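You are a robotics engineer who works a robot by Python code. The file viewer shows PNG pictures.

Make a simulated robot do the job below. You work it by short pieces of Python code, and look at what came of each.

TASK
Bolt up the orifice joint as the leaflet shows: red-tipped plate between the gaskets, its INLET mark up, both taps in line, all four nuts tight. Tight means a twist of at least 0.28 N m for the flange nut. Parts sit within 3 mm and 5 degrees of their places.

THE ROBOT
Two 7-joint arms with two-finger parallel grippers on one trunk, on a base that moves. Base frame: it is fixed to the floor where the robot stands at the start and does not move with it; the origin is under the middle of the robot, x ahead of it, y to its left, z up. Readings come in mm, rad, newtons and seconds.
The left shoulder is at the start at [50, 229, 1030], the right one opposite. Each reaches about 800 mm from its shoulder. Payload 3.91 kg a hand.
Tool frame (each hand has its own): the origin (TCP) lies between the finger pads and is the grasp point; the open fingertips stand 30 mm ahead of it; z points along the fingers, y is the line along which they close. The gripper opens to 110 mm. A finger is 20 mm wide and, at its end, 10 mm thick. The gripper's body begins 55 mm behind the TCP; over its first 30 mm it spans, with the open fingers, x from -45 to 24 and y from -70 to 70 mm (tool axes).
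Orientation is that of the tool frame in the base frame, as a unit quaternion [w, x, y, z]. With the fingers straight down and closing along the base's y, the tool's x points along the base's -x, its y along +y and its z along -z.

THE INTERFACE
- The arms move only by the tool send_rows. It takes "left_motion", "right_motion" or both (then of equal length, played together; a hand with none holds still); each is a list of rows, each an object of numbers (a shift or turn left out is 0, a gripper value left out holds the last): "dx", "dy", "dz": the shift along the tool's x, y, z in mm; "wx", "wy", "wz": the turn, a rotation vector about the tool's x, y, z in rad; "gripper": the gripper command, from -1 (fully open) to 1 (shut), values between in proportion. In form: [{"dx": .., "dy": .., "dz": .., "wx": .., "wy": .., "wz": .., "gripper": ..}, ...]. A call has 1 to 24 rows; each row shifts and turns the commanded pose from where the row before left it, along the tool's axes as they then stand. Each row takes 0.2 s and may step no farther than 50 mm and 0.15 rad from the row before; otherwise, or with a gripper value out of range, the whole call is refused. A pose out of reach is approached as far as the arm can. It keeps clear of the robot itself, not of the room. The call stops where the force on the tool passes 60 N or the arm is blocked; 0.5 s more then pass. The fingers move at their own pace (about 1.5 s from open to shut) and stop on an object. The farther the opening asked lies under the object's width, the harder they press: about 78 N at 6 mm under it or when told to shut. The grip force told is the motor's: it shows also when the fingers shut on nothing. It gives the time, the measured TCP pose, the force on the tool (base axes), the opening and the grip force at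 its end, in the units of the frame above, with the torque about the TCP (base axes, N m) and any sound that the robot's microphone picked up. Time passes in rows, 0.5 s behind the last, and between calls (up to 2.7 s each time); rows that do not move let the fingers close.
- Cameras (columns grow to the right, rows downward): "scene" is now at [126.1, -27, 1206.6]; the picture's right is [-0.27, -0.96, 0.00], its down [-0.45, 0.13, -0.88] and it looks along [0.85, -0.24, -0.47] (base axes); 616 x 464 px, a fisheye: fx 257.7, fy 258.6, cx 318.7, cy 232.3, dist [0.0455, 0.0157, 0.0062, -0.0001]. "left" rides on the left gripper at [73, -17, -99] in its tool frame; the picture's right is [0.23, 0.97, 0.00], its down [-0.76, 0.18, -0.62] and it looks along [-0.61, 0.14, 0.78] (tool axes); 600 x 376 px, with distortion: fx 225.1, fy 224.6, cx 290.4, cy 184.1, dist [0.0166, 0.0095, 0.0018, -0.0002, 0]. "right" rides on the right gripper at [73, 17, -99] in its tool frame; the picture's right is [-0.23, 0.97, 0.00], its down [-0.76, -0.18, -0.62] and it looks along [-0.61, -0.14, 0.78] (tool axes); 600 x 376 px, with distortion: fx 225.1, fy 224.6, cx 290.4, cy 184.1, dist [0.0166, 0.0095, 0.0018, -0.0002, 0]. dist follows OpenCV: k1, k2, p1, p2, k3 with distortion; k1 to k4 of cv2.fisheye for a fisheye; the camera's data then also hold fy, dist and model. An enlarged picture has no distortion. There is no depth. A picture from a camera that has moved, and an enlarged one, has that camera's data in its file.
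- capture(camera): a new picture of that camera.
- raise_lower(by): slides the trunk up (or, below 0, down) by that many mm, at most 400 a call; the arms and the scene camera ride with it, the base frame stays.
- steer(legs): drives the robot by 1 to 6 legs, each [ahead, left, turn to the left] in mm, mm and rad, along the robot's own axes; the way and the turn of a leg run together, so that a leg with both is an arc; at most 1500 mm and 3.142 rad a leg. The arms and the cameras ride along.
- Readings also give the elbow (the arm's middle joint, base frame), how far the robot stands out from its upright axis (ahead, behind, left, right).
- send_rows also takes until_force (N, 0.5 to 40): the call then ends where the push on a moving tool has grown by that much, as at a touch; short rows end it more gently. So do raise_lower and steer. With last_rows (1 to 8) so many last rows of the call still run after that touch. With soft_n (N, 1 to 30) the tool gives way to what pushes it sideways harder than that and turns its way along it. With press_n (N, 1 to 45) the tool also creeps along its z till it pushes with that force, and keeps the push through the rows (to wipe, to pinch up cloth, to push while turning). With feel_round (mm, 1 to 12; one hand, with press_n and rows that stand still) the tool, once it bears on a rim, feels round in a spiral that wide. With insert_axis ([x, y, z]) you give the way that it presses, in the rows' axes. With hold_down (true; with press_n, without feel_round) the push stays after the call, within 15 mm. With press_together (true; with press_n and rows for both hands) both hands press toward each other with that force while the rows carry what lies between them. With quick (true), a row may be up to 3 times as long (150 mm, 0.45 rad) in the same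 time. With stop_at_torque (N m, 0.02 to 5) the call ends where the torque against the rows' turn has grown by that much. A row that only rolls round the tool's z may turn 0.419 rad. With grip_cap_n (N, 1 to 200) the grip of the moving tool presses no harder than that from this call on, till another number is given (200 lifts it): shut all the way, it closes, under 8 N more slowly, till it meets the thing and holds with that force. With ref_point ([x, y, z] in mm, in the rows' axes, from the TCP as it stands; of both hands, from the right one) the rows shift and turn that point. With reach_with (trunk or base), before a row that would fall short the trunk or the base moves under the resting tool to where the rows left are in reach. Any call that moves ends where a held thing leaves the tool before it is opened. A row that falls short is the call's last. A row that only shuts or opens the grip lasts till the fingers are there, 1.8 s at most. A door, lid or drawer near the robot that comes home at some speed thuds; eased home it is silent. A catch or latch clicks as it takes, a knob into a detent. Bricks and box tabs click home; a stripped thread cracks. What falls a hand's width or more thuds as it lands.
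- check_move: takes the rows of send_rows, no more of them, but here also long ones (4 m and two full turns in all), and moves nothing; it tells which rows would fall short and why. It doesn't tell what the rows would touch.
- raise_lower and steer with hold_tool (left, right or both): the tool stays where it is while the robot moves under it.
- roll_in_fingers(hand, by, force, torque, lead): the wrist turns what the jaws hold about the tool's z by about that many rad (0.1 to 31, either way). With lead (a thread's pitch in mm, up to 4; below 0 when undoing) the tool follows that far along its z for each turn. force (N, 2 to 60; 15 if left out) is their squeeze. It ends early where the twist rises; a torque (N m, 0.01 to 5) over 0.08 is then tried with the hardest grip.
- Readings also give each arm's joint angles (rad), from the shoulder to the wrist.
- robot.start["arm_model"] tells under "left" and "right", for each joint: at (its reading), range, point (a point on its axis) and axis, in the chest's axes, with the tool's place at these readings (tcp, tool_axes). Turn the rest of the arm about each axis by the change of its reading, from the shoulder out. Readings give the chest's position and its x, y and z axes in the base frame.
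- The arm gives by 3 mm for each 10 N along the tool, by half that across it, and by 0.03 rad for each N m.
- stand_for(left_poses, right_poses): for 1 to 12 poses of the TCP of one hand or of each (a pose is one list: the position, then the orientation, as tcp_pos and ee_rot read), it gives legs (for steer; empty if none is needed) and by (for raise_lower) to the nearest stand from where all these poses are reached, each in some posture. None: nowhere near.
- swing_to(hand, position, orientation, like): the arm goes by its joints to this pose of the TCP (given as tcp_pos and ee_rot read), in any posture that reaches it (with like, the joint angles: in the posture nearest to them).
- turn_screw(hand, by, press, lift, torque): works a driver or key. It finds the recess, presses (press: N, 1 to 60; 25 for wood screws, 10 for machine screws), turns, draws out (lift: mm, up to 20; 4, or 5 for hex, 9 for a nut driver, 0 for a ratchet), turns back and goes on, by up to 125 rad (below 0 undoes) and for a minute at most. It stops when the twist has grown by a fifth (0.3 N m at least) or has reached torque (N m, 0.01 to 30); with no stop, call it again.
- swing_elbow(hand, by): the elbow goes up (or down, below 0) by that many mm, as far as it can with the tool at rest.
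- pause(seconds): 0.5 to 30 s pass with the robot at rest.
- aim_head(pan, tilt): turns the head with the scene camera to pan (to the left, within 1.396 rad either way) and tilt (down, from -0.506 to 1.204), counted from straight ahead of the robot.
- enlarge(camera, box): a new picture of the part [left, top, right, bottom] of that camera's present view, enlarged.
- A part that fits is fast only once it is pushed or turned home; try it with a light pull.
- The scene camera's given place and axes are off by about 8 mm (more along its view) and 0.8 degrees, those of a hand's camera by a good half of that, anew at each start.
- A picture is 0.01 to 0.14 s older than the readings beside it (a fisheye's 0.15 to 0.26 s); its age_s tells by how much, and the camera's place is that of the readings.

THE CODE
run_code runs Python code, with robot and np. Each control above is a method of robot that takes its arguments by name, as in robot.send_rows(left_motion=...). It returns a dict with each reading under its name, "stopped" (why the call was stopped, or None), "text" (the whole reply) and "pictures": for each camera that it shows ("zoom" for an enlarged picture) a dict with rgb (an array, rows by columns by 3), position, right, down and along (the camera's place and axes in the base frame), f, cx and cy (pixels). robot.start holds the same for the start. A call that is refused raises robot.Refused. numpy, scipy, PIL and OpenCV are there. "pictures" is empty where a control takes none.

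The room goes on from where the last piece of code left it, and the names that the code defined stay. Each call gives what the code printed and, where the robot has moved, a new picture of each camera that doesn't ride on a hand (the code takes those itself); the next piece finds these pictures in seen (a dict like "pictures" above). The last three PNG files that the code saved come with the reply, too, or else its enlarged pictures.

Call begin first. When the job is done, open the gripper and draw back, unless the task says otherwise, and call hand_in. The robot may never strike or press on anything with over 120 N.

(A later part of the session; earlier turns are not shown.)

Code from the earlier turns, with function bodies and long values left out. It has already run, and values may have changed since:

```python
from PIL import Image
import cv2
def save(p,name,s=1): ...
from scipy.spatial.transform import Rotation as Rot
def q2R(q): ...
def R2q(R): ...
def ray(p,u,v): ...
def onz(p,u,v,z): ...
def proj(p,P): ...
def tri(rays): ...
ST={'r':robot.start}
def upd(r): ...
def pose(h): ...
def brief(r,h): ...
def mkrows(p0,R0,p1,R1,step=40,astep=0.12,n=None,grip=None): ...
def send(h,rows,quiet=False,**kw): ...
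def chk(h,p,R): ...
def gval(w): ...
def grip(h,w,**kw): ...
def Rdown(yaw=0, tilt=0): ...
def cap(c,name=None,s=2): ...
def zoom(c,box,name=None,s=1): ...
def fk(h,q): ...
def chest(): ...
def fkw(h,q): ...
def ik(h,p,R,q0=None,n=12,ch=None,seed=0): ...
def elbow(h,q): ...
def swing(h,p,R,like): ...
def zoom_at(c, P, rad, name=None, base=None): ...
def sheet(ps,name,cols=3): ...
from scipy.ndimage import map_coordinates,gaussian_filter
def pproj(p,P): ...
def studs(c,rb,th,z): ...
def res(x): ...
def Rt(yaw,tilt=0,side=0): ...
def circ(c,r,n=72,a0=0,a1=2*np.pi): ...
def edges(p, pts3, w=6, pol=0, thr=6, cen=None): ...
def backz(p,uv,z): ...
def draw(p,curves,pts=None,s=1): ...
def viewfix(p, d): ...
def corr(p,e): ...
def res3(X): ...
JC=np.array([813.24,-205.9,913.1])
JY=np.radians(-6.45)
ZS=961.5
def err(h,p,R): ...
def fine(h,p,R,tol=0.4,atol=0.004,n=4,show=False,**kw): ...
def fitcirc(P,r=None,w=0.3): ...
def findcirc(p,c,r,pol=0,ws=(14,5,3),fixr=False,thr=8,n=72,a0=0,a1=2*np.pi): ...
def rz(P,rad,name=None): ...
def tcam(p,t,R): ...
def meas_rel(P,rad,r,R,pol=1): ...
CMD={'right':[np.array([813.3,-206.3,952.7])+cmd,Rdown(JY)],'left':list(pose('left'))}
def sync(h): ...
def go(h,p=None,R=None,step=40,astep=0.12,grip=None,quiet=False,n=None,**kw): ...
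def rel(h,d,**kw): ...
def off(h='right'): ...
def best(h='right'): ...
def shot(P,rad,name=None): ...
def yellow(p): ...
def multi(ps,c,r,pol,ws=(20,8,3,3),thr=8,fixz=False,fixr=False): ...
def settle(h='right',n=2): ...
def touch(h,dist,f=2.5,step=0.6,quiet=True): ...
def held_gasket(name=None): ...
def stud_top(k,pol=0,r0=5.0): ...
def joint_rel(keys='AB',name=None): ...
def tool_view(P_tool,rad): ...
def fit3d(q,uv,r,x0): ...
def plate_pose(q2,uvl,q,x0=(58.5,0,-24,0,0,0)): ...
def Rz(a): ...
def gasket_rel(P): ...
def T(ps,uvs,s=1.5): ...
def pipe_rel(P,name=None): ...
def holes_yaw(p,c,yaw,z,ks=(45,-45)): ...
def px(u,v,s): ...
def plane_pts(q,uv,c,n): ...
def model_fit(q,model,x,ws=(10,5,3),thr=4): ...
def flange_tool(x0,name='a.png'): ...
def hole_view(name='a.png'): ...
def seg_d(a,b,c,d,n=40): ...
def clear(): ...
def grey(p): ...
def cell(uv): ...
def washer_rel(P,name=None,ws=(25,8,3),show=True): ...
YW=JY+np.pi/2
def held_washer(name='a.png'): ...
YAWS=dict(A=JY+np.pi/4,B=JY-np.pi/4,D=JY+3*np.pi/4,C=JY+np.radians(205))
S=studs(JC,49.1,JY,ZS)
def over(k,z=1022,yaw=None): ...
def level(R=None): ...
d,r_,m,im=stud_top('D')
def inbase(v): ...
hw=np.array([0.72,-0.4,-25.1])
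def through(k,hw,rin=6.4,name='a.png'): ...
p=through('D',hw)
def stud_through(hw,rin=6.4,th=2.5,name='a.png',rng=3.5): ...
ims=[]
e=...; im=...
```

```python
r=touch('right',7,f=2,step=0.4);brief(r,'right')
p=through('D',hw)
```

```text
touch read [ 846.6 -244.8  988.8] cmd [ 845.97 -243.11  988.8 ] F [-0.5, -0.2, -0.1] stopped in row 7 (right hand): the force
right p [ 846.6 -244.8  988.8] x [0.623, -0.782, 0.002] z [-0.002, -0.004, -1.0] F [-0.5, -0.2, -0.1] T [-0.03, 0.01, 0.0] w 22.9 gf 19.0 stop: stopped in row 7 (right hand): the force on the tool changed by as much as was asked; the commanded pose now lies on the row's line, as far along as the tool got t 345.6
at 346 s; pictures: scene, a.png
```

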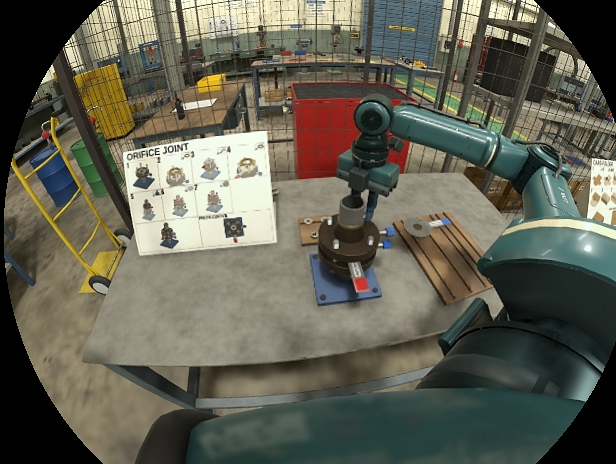

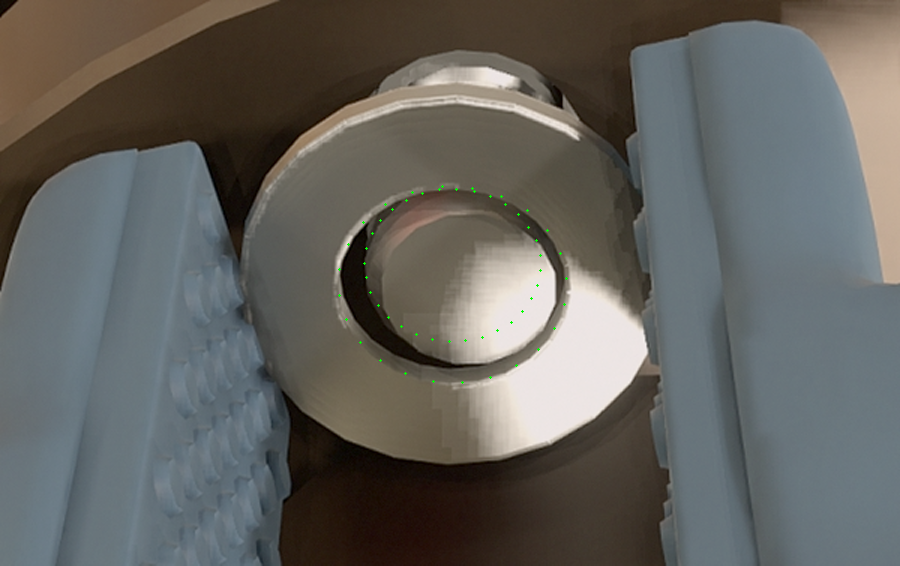

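```python
def stud_flat(hw,rin=6.4,th=2.5,rng=3.0,pol=None):
    # the stud's flat top and chamfer, seen through the held part's hole
    t,R=best();c=t+inbase(hw);p=shot(c,15)
    a=gaussian_filter(np.log(p['rgb'].astype(float)+8),(1,1,0))
    H,W_=a.shape[:2];mask=np.ones((H,W_),np.uint8)
    for zz in (0,max(-th,min(0,ZS-c[2]))):
        m=np.zeros((H,W_),np.uint8);cv2.fillPoly(m,[np.round(pproj(p,circ(c+[0,0,zz],rin-0.4,48))).astype(np.int32)],1);mask&=m
    gy,gx=np.gradient(a[...,2]);bs=(-1e9,None)
    for dx in np.arange(-rng,rng+.01,.1):
        for dy in np.arange(-rng,rng+.01,.1):
            s=0
            for zz,rr in ((ZS-1,5.93),(ZS,4.95)):
                cc=np.array([c[0]+dx,c[1]+dy,zz]);q=pproj(p,circ(cc,rr,64));n=q-q.mean(0);n/=np.linalg.norm(n,axis=1)[:,None]
                ok=mask[np.clip(np.round(q[:,1]).astype(int),0,H-1),np.clip(np.round(q[:,0]).astype(int),0,W_-1)]>0
                if ok.sum()<4:continue
                g=map_coordinates(gx,[q[ok,1],q[ok,0]],order=1)*n[ok,0]+map_coordinates(gy,[q[ok,1],q[ok,0]],order=1)*n[ok,1]
                s+=np.minimum(np.abs(g),0.08).sum()
            if s>bs[0]:bs=(s,cc)
    cc=bs[1];p2=dict(p);p2['rgb']=(255*(p['rgb']/255.)**0.7).astype(np.uint8)
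    im=draw(p2,[circ(c,rin,24),circ(cc,4.95,40)],s=1)
    e=cc-c;print('stud minus part',e,'score',round(bs[0],2),'read',pose('right')[0],'F',ST['r']['right_wrist_force']);return e,im
ims=[]
for i in range(6):
    e,im=stud_flat(hw);ims.append(im)
    if e[2]>1.5:break
    if np.hypot(*e[:2])>0.8:
        rel('right',[0.5*e[0],0.5*e[1],0.3],quiet=True);settle()
    else:
        r=touch('right',4,f=3,step=1.0)
sheet(ims,'a.png',3)
```

```text
stud minus part [-1.3  0.8 -2.2] score 4.43 read [ 846.6 -244.8  988.8] F [-0.5, -0.2, -0.1]
stud minus part [-0.4   0.4  -1.85] score 6.33 read [ 844.4 -243.9  987.8] F [0.5, 0.4, 0.9]
NO touch read [ 843.1 -243.9  984.3] cmd [ 845.32 -242.71  985.1 ] F [-0.5, -0.7, -0.3] 
stud minus part [-0.5 -0.3  1.9] score 3.79 read [ 843.1 -243.9  984.3] F [-0.5, -0.7, -0.3]
at 348 s; pictures: scene, a.png
```

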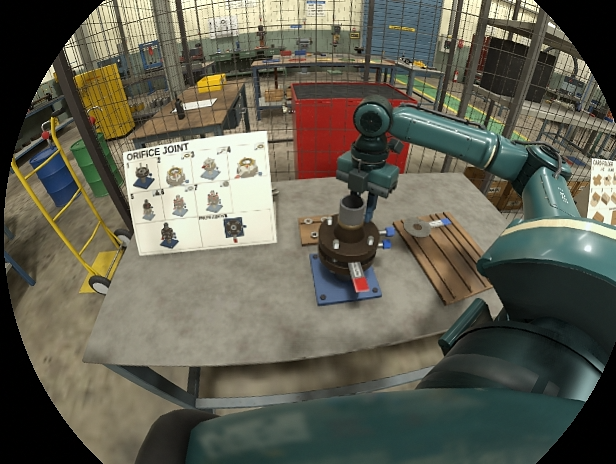

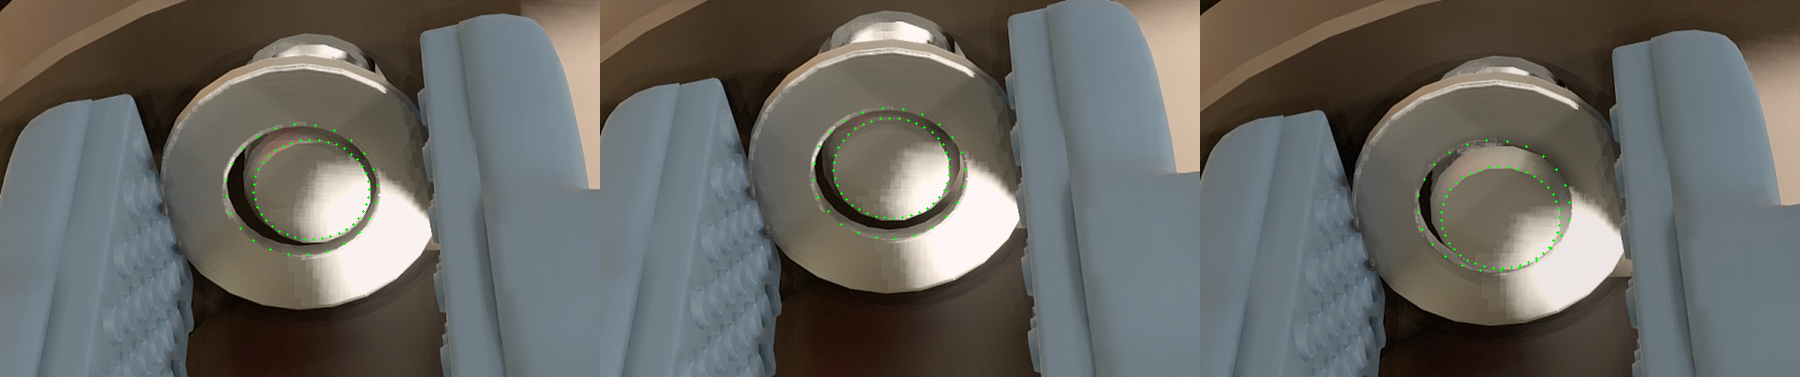

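```python
def finish_washer(k):
    r=touch('right',12,f=4,step=0.8)
    z=CMD['right'][0][2]
    if z>980: print('stopped early');return False
    rel('right',[0,0,0.4],quiet=True)
    grip('right',31,quiet=True);settle()
    rel('right',[0,0,45],step=10,quiet=True);settle()
    p=shot(S[k]-[0,0,8],32);save(p,'a.png',1.5);return True
finish_washer('D')
```

```text
touch read [ 845.  -243.5  978. ] cmd [ 845.32 -242.71  978.  ] F [0.0, -0.7, 0.2] stopped in row 12 (right hand): the forc
at 354 s; pictures: scene, a.png
```

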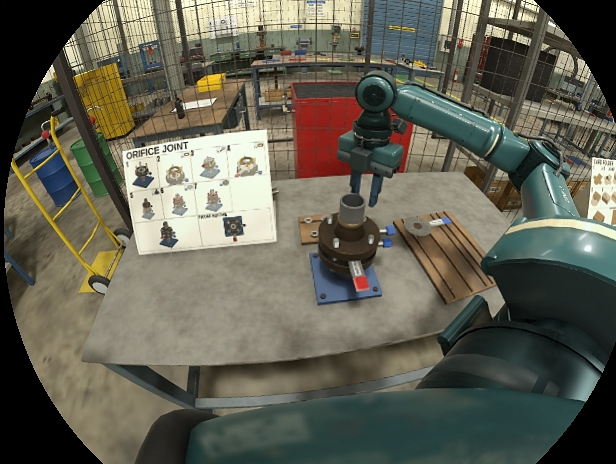

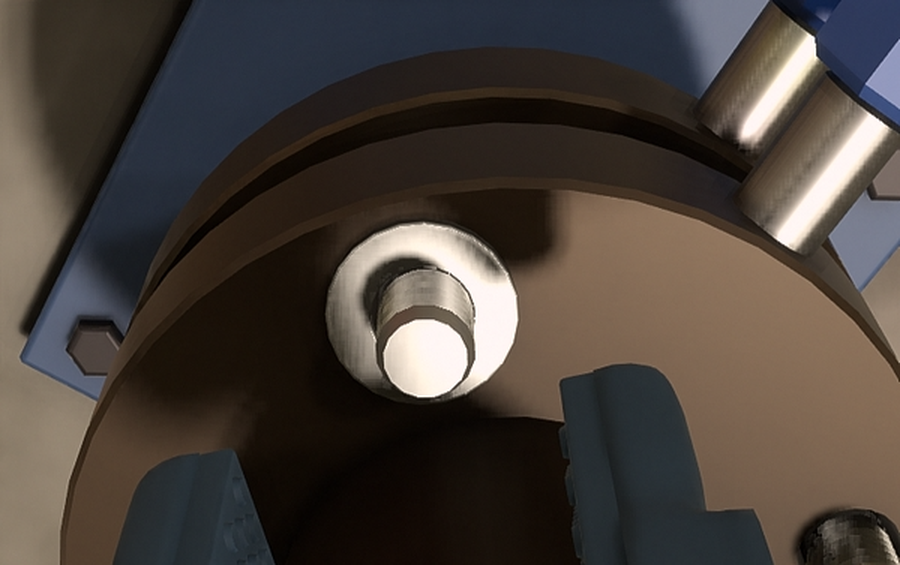

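```python
def to_board(P,yaw,w,z=864):
    t=CMD['right'][0]
    if t[2]<1075: go('right',[t[0],t[1],1085],step=30,quiet=True)
    go('right',[max(P[0],975),P[1],1085],Rdown(yaw),step=35,astep=0.14,grip=gval(w),quiet=True)
    go('right',[max(P[0],975),P[1],920],step=30,quiet=True)
    go('right',[P[0],P[1],z],step=12,quiet=True,until_force=6);settle(n=3);off();clear()
def pick_washer(W,yaw=YW,zrel=-25.4):
    W=np.array(W,float);to_board(W,yaw,32)
    for i in range(3):
        d,d3=washer_rel(W,'a.png')
        assert np.hypot(*d[:2])<4 and abs(d3[2]-d[2])<3
        if np.hypot(*d[:2])<0.8:break
        rel('right',[d[0]*.8,d[1]*.8,0],quiet=True);settle()
    dz=0.5*(d[2]+d3[2])-zrel
    r=rel('right',[0,0,dz],step=2,until_force=3,quiet=True);settle();print(r['stopped'])
    for i in range(2):
        d,d3=washer_rel(W,'a.png');e=0.3*d+0.7*d3-[0,0,zrel]
        if np.hypot(*e[:2])<1.3 and abs(e[2])<0.7:break
        rel('right',0.7*e,quiet=True,until_force=3);settle()
    r=send('right',[dict(gripper=1.0)],grip_cap_n=25,quiet=True);settle(n=3);brief(ST['r'],'right')
    rel('right',[0,0,25],step=4,quiet=True);settle()
    return held_washer()
hw,hw3=pick_washer([1007.5,-210.4,822.0])
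```

```text
cmd-read [ 1.5  1.4 -0.2] [ 3. -0. -2.]
q [1.248, 0.803, -1.319, 1.038, 1.368, -1.475, -0.873] elbow [743.9, -362.0, 1088.6] forearm axis to pipe 112.0
washer rel at given z [  1.96  -0.32 -42.1 ] r 11.9 0.03 by size [  1.95  -0.35 -42.04] inner [  1.95  -0.34 -42.1 ] 6.26 0.02
washer rel at given z [ -0.12  -0.11 -41.85] r 11.87 0.03 by size [ -0.05   0.06 -42.19] inner [ -0.13  -0.13 -41.85] 6.25 0.02
None
washer rel at given z [  0.13  -0.57 -25.69] r 11.91 0.03 by size [  0.11  -0.62 -25.59] inner [  0.1   -0.6  -25.69] 6.25 0.02
right p [1007.5 -210.5  848.1] x [-0.11, -0.994, 0.003] z [-0.0, -0.003, -1.0] F [-0.4, 0.1, -0.2] T [-0.01, -0.01, -0.02] w 23.1 gf 21.8 stop: None t 367.2
held [ -0.74  -0.21 -25.3 ] 11.77 0.04 by size [  0.06  -0.42 -26.69] inner [ -0.72  -0.26 -25.3 ] 6.28 0.03 3d (array([ -1.24,  -0.11, -24.39]), array([0.16, 1.08]), np.float64(0.031835965766725316))
at 370 s; pictures: scene, a.png
```

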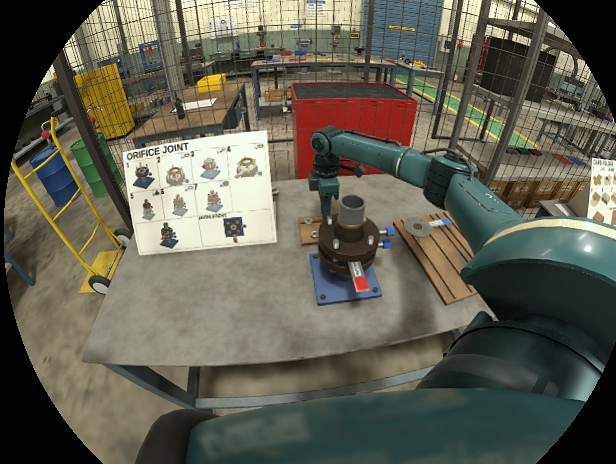

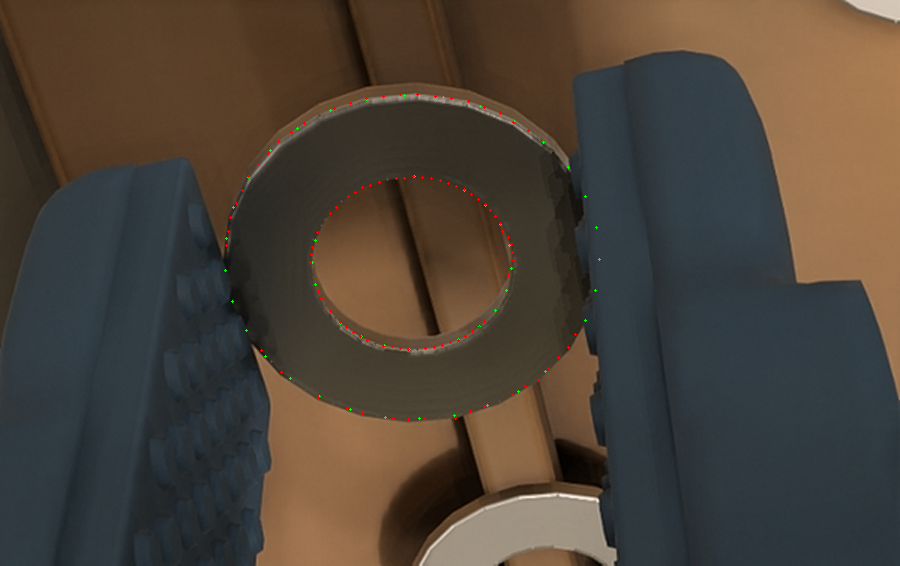

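```python
def approach(k,hw,gap=29.3,yaw=None,name='a.png'):
    over(k,yaw=yaw);level()
    for i in range(3):
        d,r_,m,im=stud_top(k);e=d-inbase(hw);print('stud',d,round(r_,2),round(m,2),'e',e[:2])
        assert abs(r_-4.96)<0.15 and m<0.1
        if np.hypot(*e[:2])<1.2:break
        rel('right',[0.8*e[0],0.8*e[1],0],quiet=True);settle()
    Image.fromarray(im).save(name)
    r=rel('right',[0.6*e[0],0.6*e[1],d[2]+gap],step=5,until_force=4,quiet=True);settle(n=3);off();print(r['stopped'])
def thread_washer(hw):
    ims=[]
    for i in range(10):
        e,im=stud_flat(hw);ims.append(im)
        if e[2]>1.5:break
        if np.hypot(*e[:2])>0.8:
            rel('right',[0.5*e[0],0.5*e[1],0.2 if e[2]>-2.5 else -0.4],quiet=True);settle()
        else:
            r=touch('right',min(6,max(2.0,2.5-e[2])),f=3,step=1.0)
    sheet(ims,'b.png',3);return e
hw=np.array([0.0,-0.4,-26.5])
approach('C',hw,gap=30.5)
e,im=stud_flat(hw);Image.fromarray(im).save('b.png')
```

```text
cmd-read [0.04 1.3  0.2 ] [ 4.  1. -4.]
q [1.482, 1.098, -1.297, 1.871, 1.59, -1.772, -2.33] elbow [709.6, -435.0, 1153.2] forearm axis to pipe 177.0
stud [ -1.34   2.12 -60.4 ] 4.96 0.03 e [-1.23  1.84]
stud [  0.36   0.64 -60.45] 4.95 0.03 e [0.47 0.36]
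cmd-read [ 0.63  1.29 -0.75] [ 4.  1. -4.]
None
stud minus part [ 1.4   0.4  -4.42] score 3.27 read [ 850.3 -174.9  992.8] F [0.5, 0.8, 0.5]
at 382 s; pictures: scene, a.png, b.png
```

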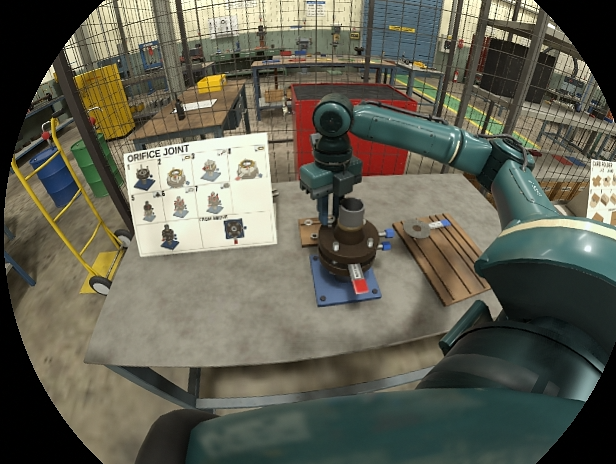

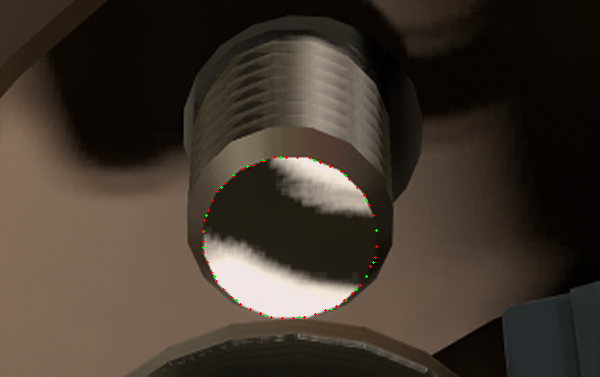

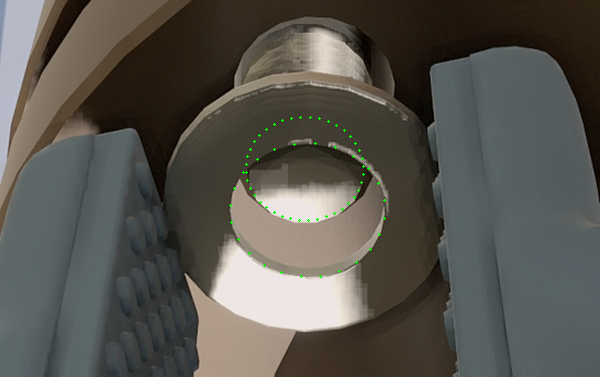

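```python
e=thread_washer(hw)
if e[2]>1.5: finish_washer('C')
```

```text
stud minus part [ 1.4   0.4  -4.42] score 3.28 read [ 850.3 -174.9  992.8] F [0.5, 0.8, 0.5]
stud minus part [ 0.   -0.4  -4.67] score 4.25 read [ 850.2 -173.5  993.7] F [0.3, 0.1, 0.9]
NO touch read [ 850.9 -175.   986.6] cmd [ 851.63 -173.41  985.65] F [0.8, 0.2, 0.0] 
stud minus part [ 0.4  -0.4   1.88] score 6.0 read [ 850.9 -175.   986.6] F [0.8, 0.2, 0.0]
touch read [ 850.8 -174.6  977.6] cmd [ 851.63 -173.41  977.6 ] F [-0.5, -0.7, 0.8] stopped in row 14 (right hand): the forc
at 391 s; pictures: scene, b.png, a.png
```

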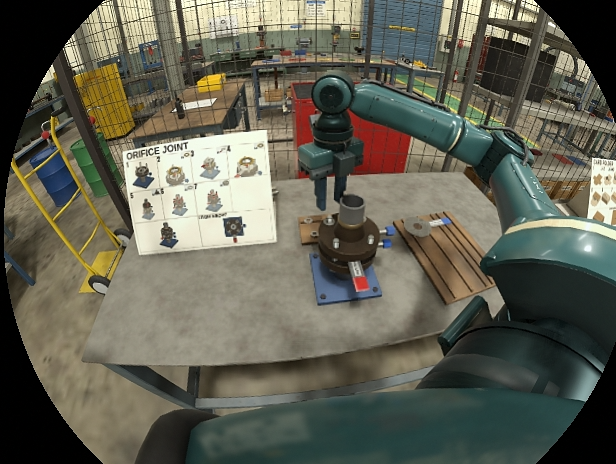

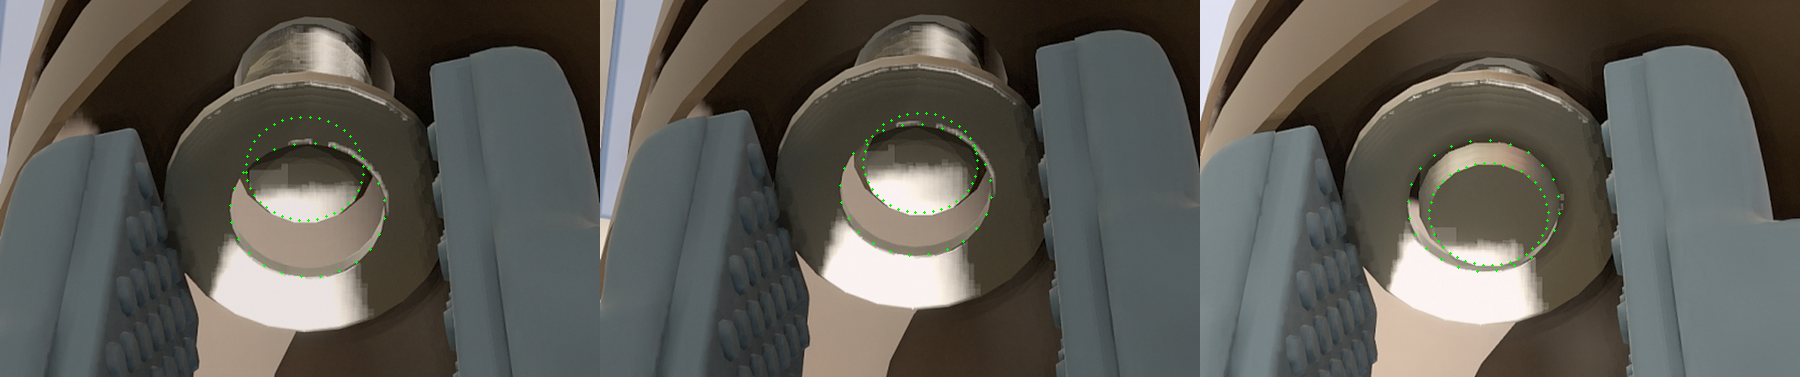

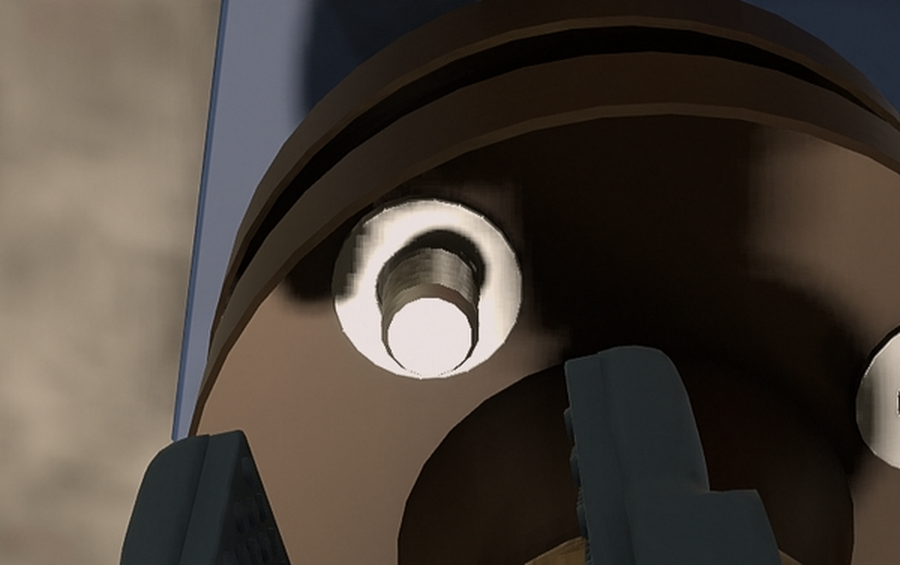

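```python
def clr():
    r=ST['r'];t,R=pose('right');w=t-R[:,2]*190
    return seg_d(np.array(r['right_elbow']),w,np.r_[JC[:2],900],np.r_[JC[:2],1024])
def to_board(P,yaw,w,z=864):
    t=CMD['right'][0]
    if t[2]<1075: go('right',[t[0],t[1],1085],step=30,quiet=True)
    x=max(P[0],975)
    go('right',[x,P[1],1085],Rdown(yaw),step=35,astep=0.14,grip=gval(w),quiet=True)
    go('right',[x,P[1],950],step=30,quiet=True);clear()
    if ST['r']['right_elbow'][2]<1215:
        r=upd(robot.swing_elbow(hand='right',by=float(1225-ST['r']['right_elbow'][2])));print('elbow',r['stopped']);off();clear()
    go('right',[x,P[1],900],step=20,quiet=True);clear();assert clr()>125
    go('right',[P[0],P[1],z],step=12,quiet=True,until_force=6);settle(n=3);off();clear();assert clr()>105
W=np.array([1013.2,-163.0,822.0])
to_board(W,YW,32)
```

```text
q [1.534, 0.731, -1.527, 1.023, 1.538, -1.573, -0.799] elbow [764.0, -335.3, 1139.1] forearm axis to pipe 140.0
elbow None
cmd-read [ 0.4  2.  -2.3] [-1.  1. -2.]
q [1.902, 0.62, -2.34, 1.025, 2.122, -1.257, -0.883] elbow [761.0, -307.1, 1224.8] forearm axis to pipe 178.0
q [1.745, 0.646, -2.192, 1.0, 1.986, -1.227, -0.853] elbow [766.9, -312.7, 1185.4] forearm axis to pipe 141.0
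cmd-read [ 1.   2.2 -0.2] [-1. -1. -2.]
q [1.663, 0.632, -2.176, 0.965, 1.97, -1.173, -0.862] elbow [772.1, -306.0, 1163.5] forearm axis to pipe 118.0
at 402 s; pictures: scene
```

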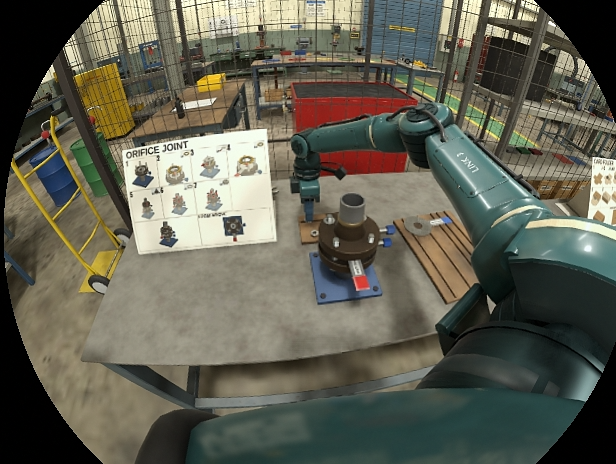

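```python
def grab_washer(W,zrel=-25.2):
    for i in range(3):
        d,d3=washer_rel(W,'a.png')
        assert np.hypot(*d[:2])<4 and abs(d3[2]-d[2])<3
        if np.hypot(*d[:2])<0.8:break
        rel('right',[d[0]*.8,d[1]*.8,0],quiet=True);settle()
    dz=0.5*(d[2]+d3[2])-zrel
    r=rel('right',[0,0,dz],step=2,until_force=3,quiet=True);settle();print(r['stopped'])
    for i in range(2):
        d,d3=washer_rel(W,'a.png');e=0.3*d+0.7*d3-[0,0,zrel]
        if np.hypot(*e[:2])<1.3 and abs(e[2])<0.7:break
        rel('right',0.7*e,quiet=True,until_force=3);settle()
    r=send('right',[dict(gripper=1.0)],grip_cap_n=25,quiet=True);settle(n=3);brief(ST['r'],'right')
    rel('right',[0,0,25],step=4,quiet=True);settle()
    return held_washer('c.png')
hw,hw3=grab_washer(W)
assert 21<ST['r']['right_width']<25
hw=hw3.copy()
approach('B',hw,gap=4.0-hw[2])
e,im=stud_flat(hw);Image.fromarray(im).save('b.png')
```

```text
washer rel at given z [  0.48   0.21 -42.1 ] r 11.82 0.03 by size [  0.68   0.74 -43.15] inner [  0.47   0.19 -42.1 ] 6.21 0.02
None
washer rel at given z [  0.85   0.07 -25.34] r 11.83 0.03 by size [  1.02   0.53 -26.16] inner [  0.82   0.04 -25.34] 6.21 0.02
washer rel at given z [  0.6   -0.86 -24.54] r 11.85 0.02 by size [  0.73  -0.52 -25.13] inner [  0.58  -0.88 -24.54] 6.21 0.02
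right p [1013.2 -164.3  847. ] x [-0.11, -0.994, -0.0] z [0.0, 0.0, -1.0] F [-0.5, 0.3, 0.0] T [-0.02, -0.03, -0.03] w 23.1 gf 21.6 stop: None t 407.6
held [ -0.41  -0.27 -25.3 ] 11.81 0.03 by size [  0.2   -0.43 -26.34] inner [ -0.32  -0.32 -25.3 ] 6.3 0.02 3d (array([ -1.03,  -0.14, -24.08]), array([0.64, 0.97]), np.float64(0.024723647838287732))
cmd-read [ 1.74  1.4  -2.6 ] [ 1.  2. -3.]
q [2.251, 1.121, -2.145, 2.142, 1.833, -1.466, 2.19] elbow [679.5, -449.1, 1238.4] forearm axis to pipe 197.0
stud [  1.16   1.41 -61.8 ] 4.96 0.04 e [1.33 1.85]
stud [  0.18   0.07 -61.  ] 4.94 0.03 e [0.34 0.52]
cmd-read [ 0.71  1.49 -2.66] [ 1.  2. -3.]
None
stud minus part [-1.2   0.1  -4.83] score 3.78 read [ 783.2 -167.2  994. ] F [0.0, -0.2, 0.0]
at 423 s; pictures: scene, c.png, a.png, b.png
```

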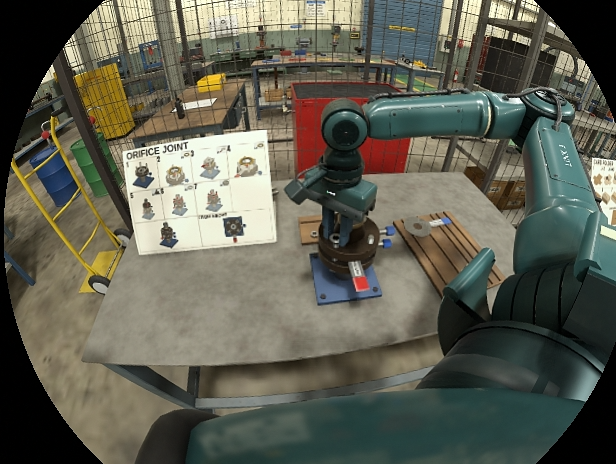

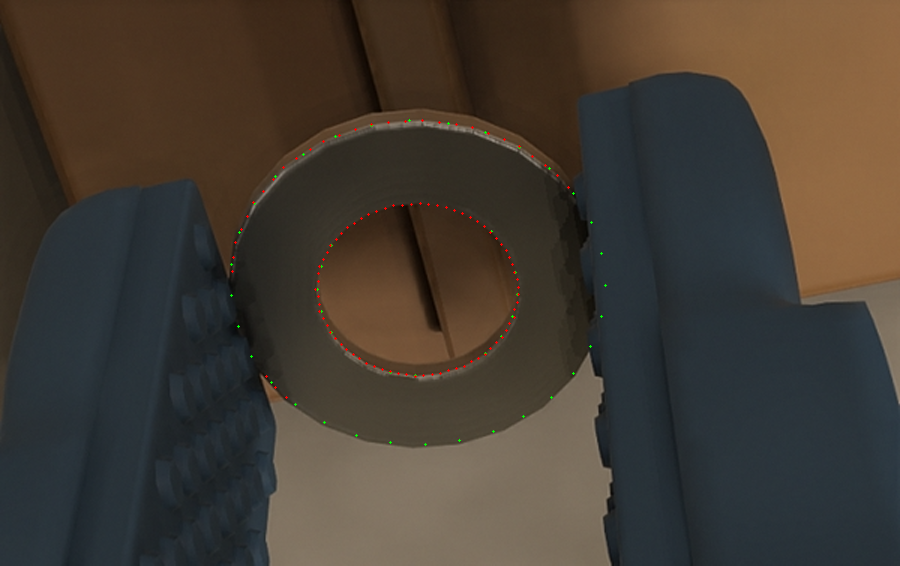

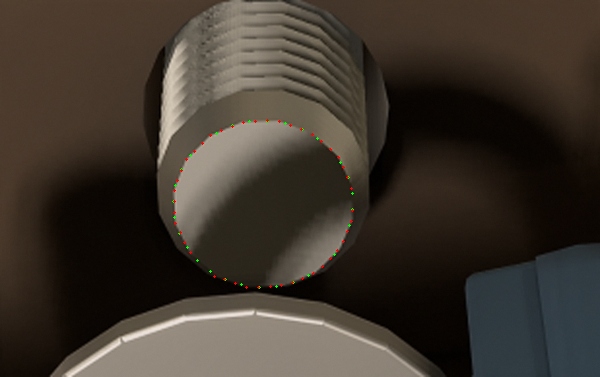

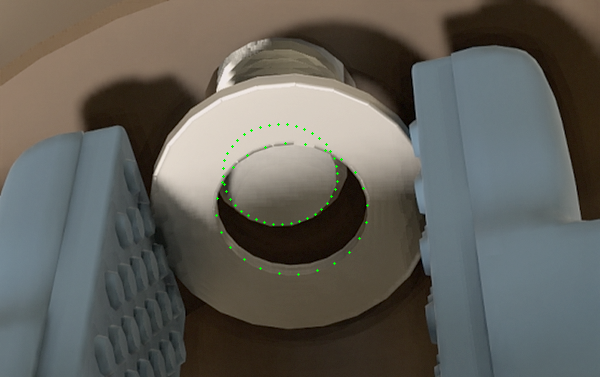

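```python
def blend(g=0.5):
    t,R=pose('right');CMD['right'][0]=CMD['right'][0]+g*(t-CMD['right'][0])
blend(0.6)
e=thread_washer(hw)
if e[2]>1.5: finish_washer('B')
```

```text
stud minus part [-1.1  -0.4  -5.63] score 3.97 read [ 783.2 -167.2  994. ] F [0.0, -0.2, 0.0]
stud minus part [-0.1  -0.6  -4.48] score 4.78 read [ 783.1 -166.   992.1] F [-0.1, -0.2, 0.5]
NO touch read [ 782.5 -166.5  986.1] cmd [ 782.93 -166.8   986.54] F [0.8, -0.4, 0.6] 
stud minus part [-0.1   0.3   1.52] score 4.71 read [ 782.5 -166.5  986.1] F [0.8, -0.4, 0.6]
touch read [ 781.8 -168.3  977.9] cmd [ 782.93 -166.8   977.9 ] F [0.0, -1.3, -0.1] stopped in row 14 (right hand): the forc
at 432 s; pictures: scene, b.png, a.png
```

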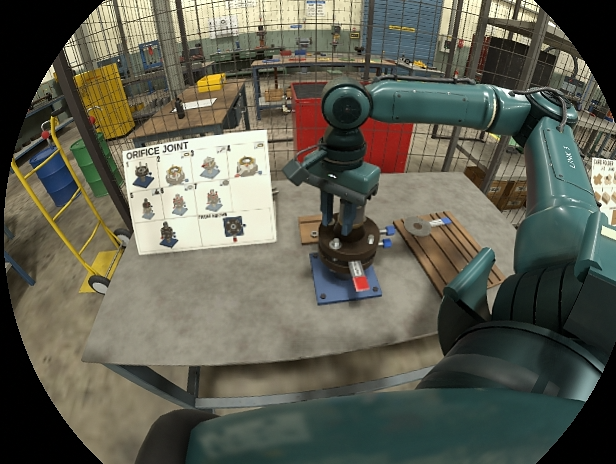

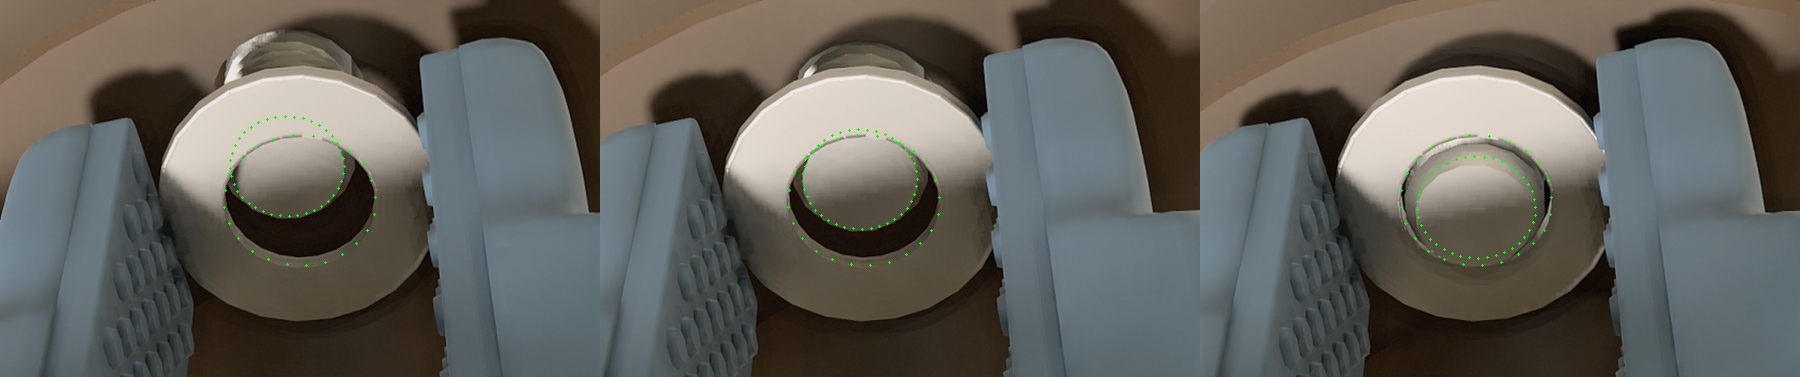

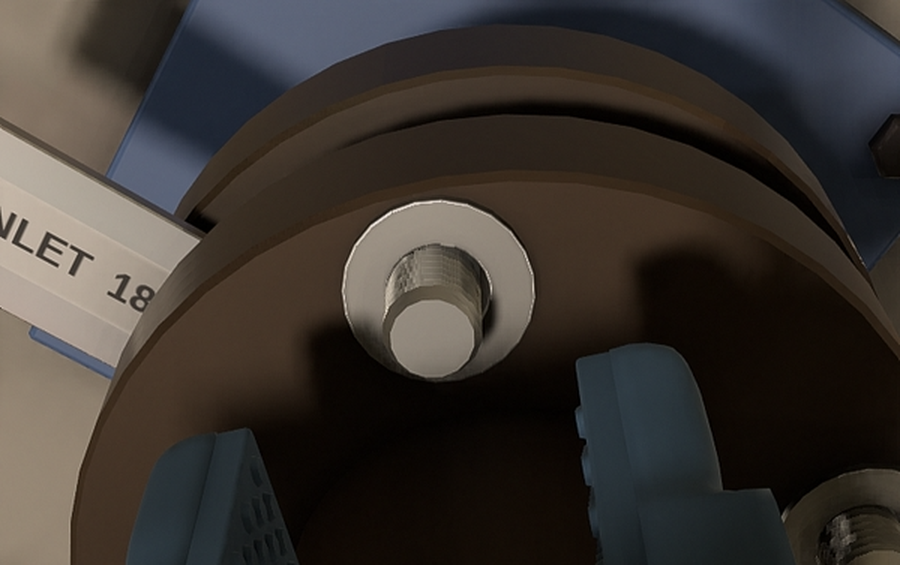

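```python
W=np.array([967.3,-211.5,815.2])
go('right',[790,-175,1085],step=30,quiet=True)
go('right',[880,-200,1090],Rdown(JY+np.pi/2),step=35,astep=0.14,quiet=True)
to_board(W,JY+np.pi,32,z=860)
level()
for i in range(3):
    d,d3=washer_rel(W,'a.png')
    assert np.hypot(*d[:2])<4 and abs(d3[2]-d[2])<3
    if np.hypot(*d[:2])<0.8:break
    rel('right',[d[0]*.8,d[1]*.8,0],quiet=True);settle()
cap('right','b.png')
```

```text
q [1.705, 0.934, -1.829, 1.306, 1.688, -1.45, -2.307] elbow [738.4, -392.1, 1175.6] forearm axis to pipe 166.0
elbow None
cmd-read [ 1.2  0.5 -2.4] [ 2. -2. -2.]
q [1.981, 0.841, -2.307, 1.307, 1.96, -1.255, -2.358] elbow [737.7, -374.7, 1231.2] forearm axis to pipe 179.0
q [1.784, 0.878, -2.136, 1.286, 1.826, -1.234, -2.335] elbow [741.2, -377.3, 1186.0] forearm axis to pipe 144.0
cmd-read [ 0.7  0.8 -1.1] [ 2. -4. -2.]
q [1.696, 0.874, -2.135, 1.29, 1.792, -1.152, -2.316] elbow [745.5, -377.5, 1168.2] forearm axis to pipe 121.0
washer rel at given z [  0.64  -0.46 -45.4 ] r 11.75 0.04 by size [ -0.32  -0.11 -47.36] inner [  0.6   -0.38 -45.4 ] 6.25 0.02
at 447 s; pictures: scene, a.png, b.png
```

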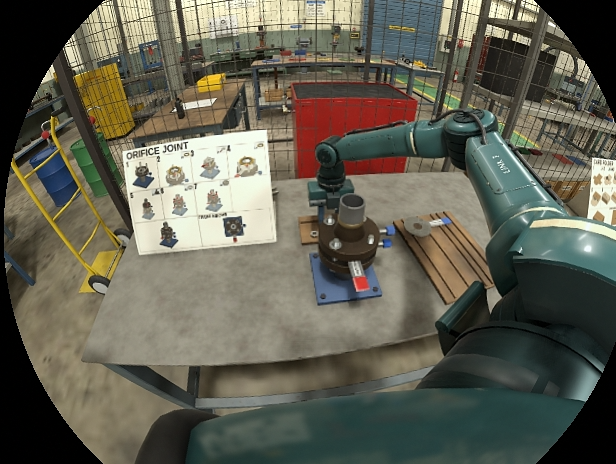

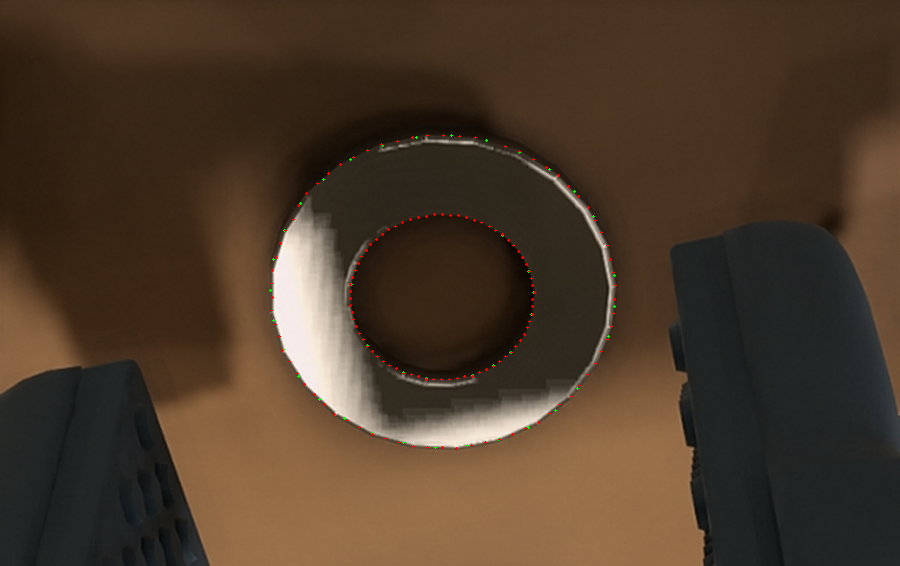

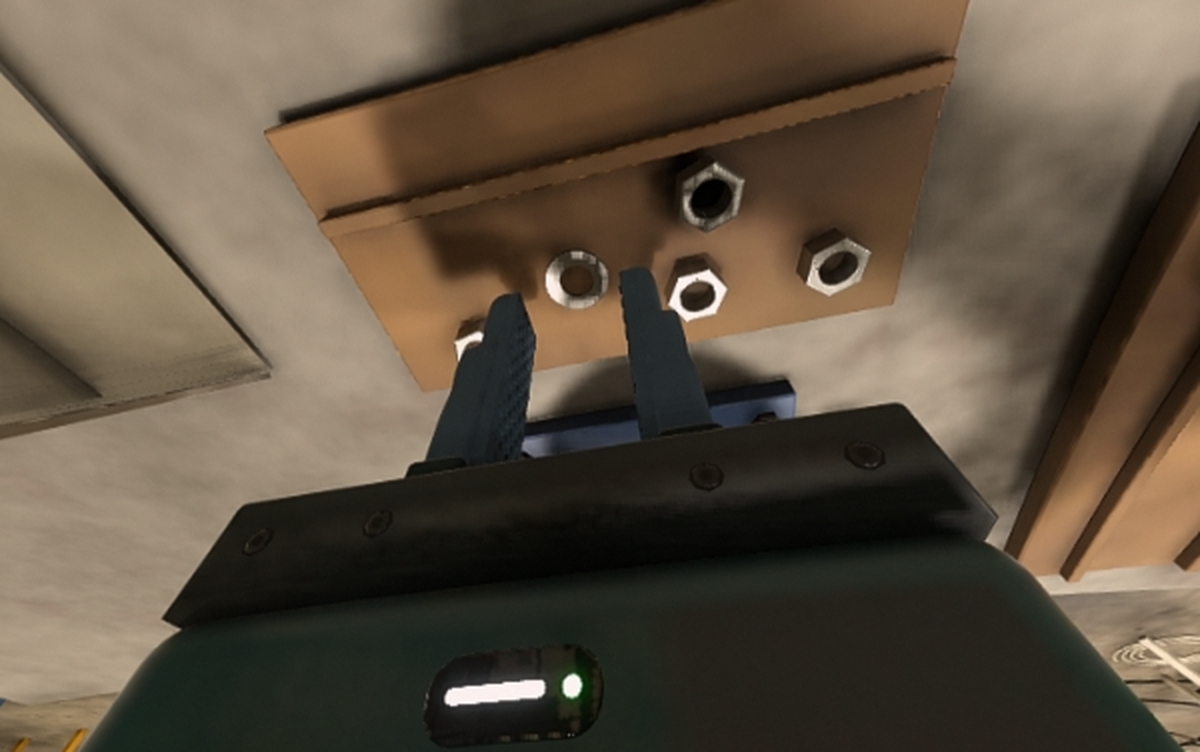

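```python
rel('right',[0,0,-10],step=2,until_force=3,quiet=True)
r=touch('right',12,f=2.5,step=0.5);clear()
d,d3=washer_rel(W,'a.png')
r=rel('right',[0,0,-0.3],quiet=True);r=settle(n=3);print(r['right_mean force'])
d,d3=washer_rel(W,'a.png')
r=send('right',[dict(gripper=1.0)],grip_cap_n=25,quiet=True);settle(n=3);brief(ST['r'],'right')
rel('right',[0,0,12],step=2,quiet=True);settle();brief(ST['r'],'right')
hw,hw3=held_washer('c.png')
```

```text
touch read [ 967.4 -210.7  840.9] cmd [ 967.33 -211.49  840.9 ] F [0.2, -0.5, 2.0] stopped in row 21 (right hand): the forc
q [1.649, 0.86, -2.126, 1.265, 1.785, -1.121, -2.318] elbow [750.3, -373.9, 1160.2] forearm axis to pipe 113.0
washer rel at given z [  1.7   -1.71 -25.7 ] r 11.69 0.05 by size [  0.4   -1.24 -28.04] inner [  1.66  -1.62 -25.7 ] 6.2 0.02
[-0.58, 0.08, 0.21]
washer rel at given z [  1.61  -1.79 -25.55] r 11.67 0.05 by size [  0.18  -1.28 -28.12] inner [  1.59  -1.71 -25.55] 6.19 0.02
right p [ 966.8 -212.2  842. ] x [0.994, -0.11, 0.006] z [0.006, -0.002, -1.0] F [0.2, -0.8, 0.1] T [-0.04, -0.02, 0.03] w 21.4 gf 21.7 stop: None t 456.1
right p [ 967.8 -211.1  855.5] x [0.994, -0.112, 0.008] z [0.008, -0.002, -1.0] F [0.1, 1.0, -0.3] T [-0.03, 0.0, 0.0] w 21.4 gf 21.3 stop: None t 458.2
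held [ -0.97  -0.1  -25.3 ] 11.57 0.06 by size [  1.22  -0.65 -29.06] inner [ -0.8   -0.06 -25.3 ] 6.28 0.03 3d (array([ -0.22,  -0.21, -26.31]), array([-0.58, -1.47]), np.float64(0.020286958672096844))
at 458 s; pictures: scene, a.png, c.png
```

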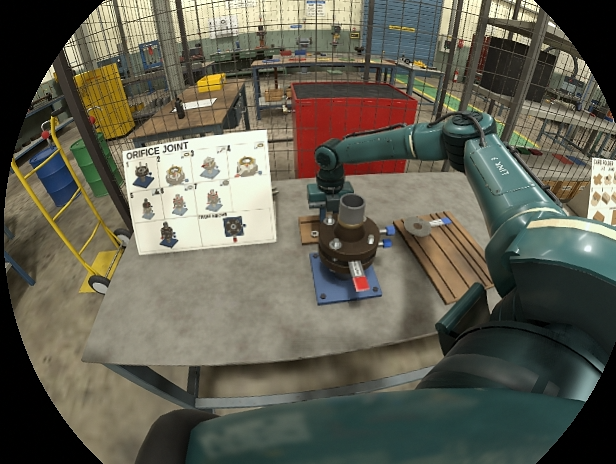

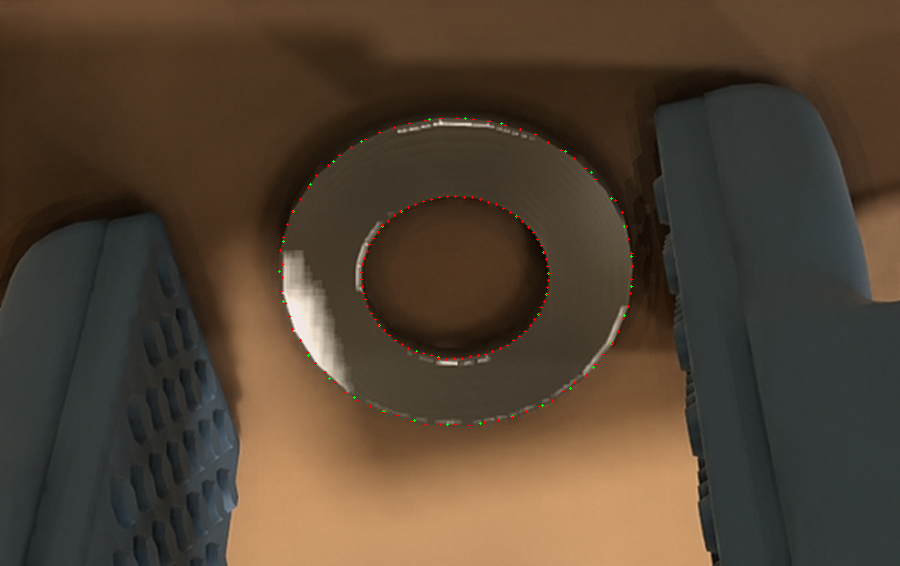

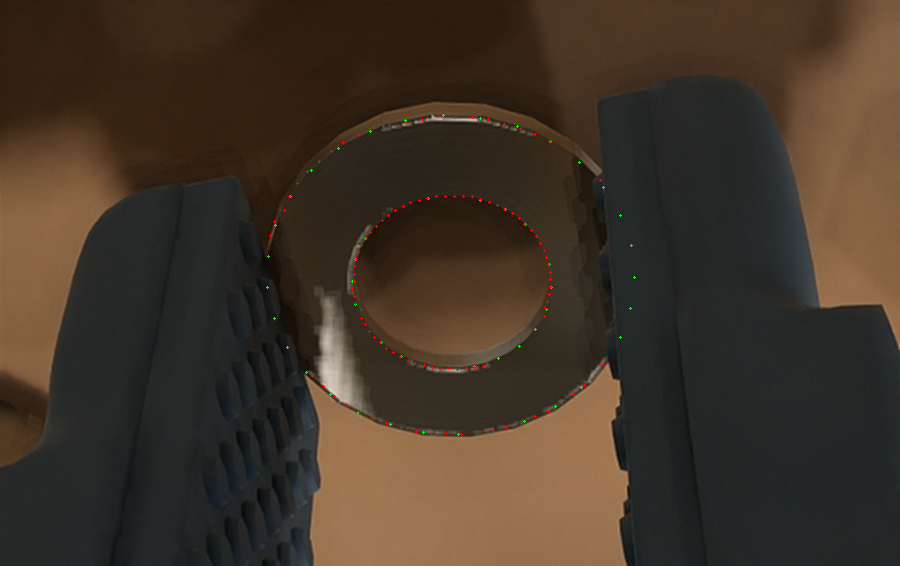

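```python
hw=np.array([0.3,-0.38,-27.3])
go('right',[980,-211.5,900],step=10,quiet=True)
go('right',[980,-211.5,1085],step=20,quiet=True);settle()
held_washer('c.png');assert ST['r']['right_width']>19
go('right',[880,-230,1085],Rdown(JY+np.pi/2),step=25,astep=0.12,quiet=True)
approach('A',hw,gap=4.0-hw[2])
e,im=stud_flat(hw);Image.fromarray(im).save('b.png')
```

```text
held [ -0.84   0.01 -25.3 ] 11.55 0.02 by size [  1.45  -0.58 -29.24] inner [ -1.21  -0.16 -25.3 ] 6.63 0.09 3d (array([ -6.23,   0.99, -16.77]), array([ 4.76, -0.09]), np.float64(0.012227910756435367))
cmd-read [-1.36  0.3  -0.6 ] [-3.  1. -2.]
q [2.342, 1.382, -2.187, 2.196, 1.763, -1.609, 0.469] elbow [632.3, -502.5, 1198.0] forearm axis to pipe 195.0
stud [ -0.38   0.22 -60.8 ] 4.94 0.04 e [-0.89  0.26]
cmd-read [ 0.21  0.46 -1.6 ] [-3.  1. -2.]
None
stud minus part [ 0.1  1.  -4.5] score 4.49 read [ 774.1 -236.8  994.1] F [0.0, 0.5, 0.5]
at 473 s; pictures: scene, c.png, a.png, b.png
```

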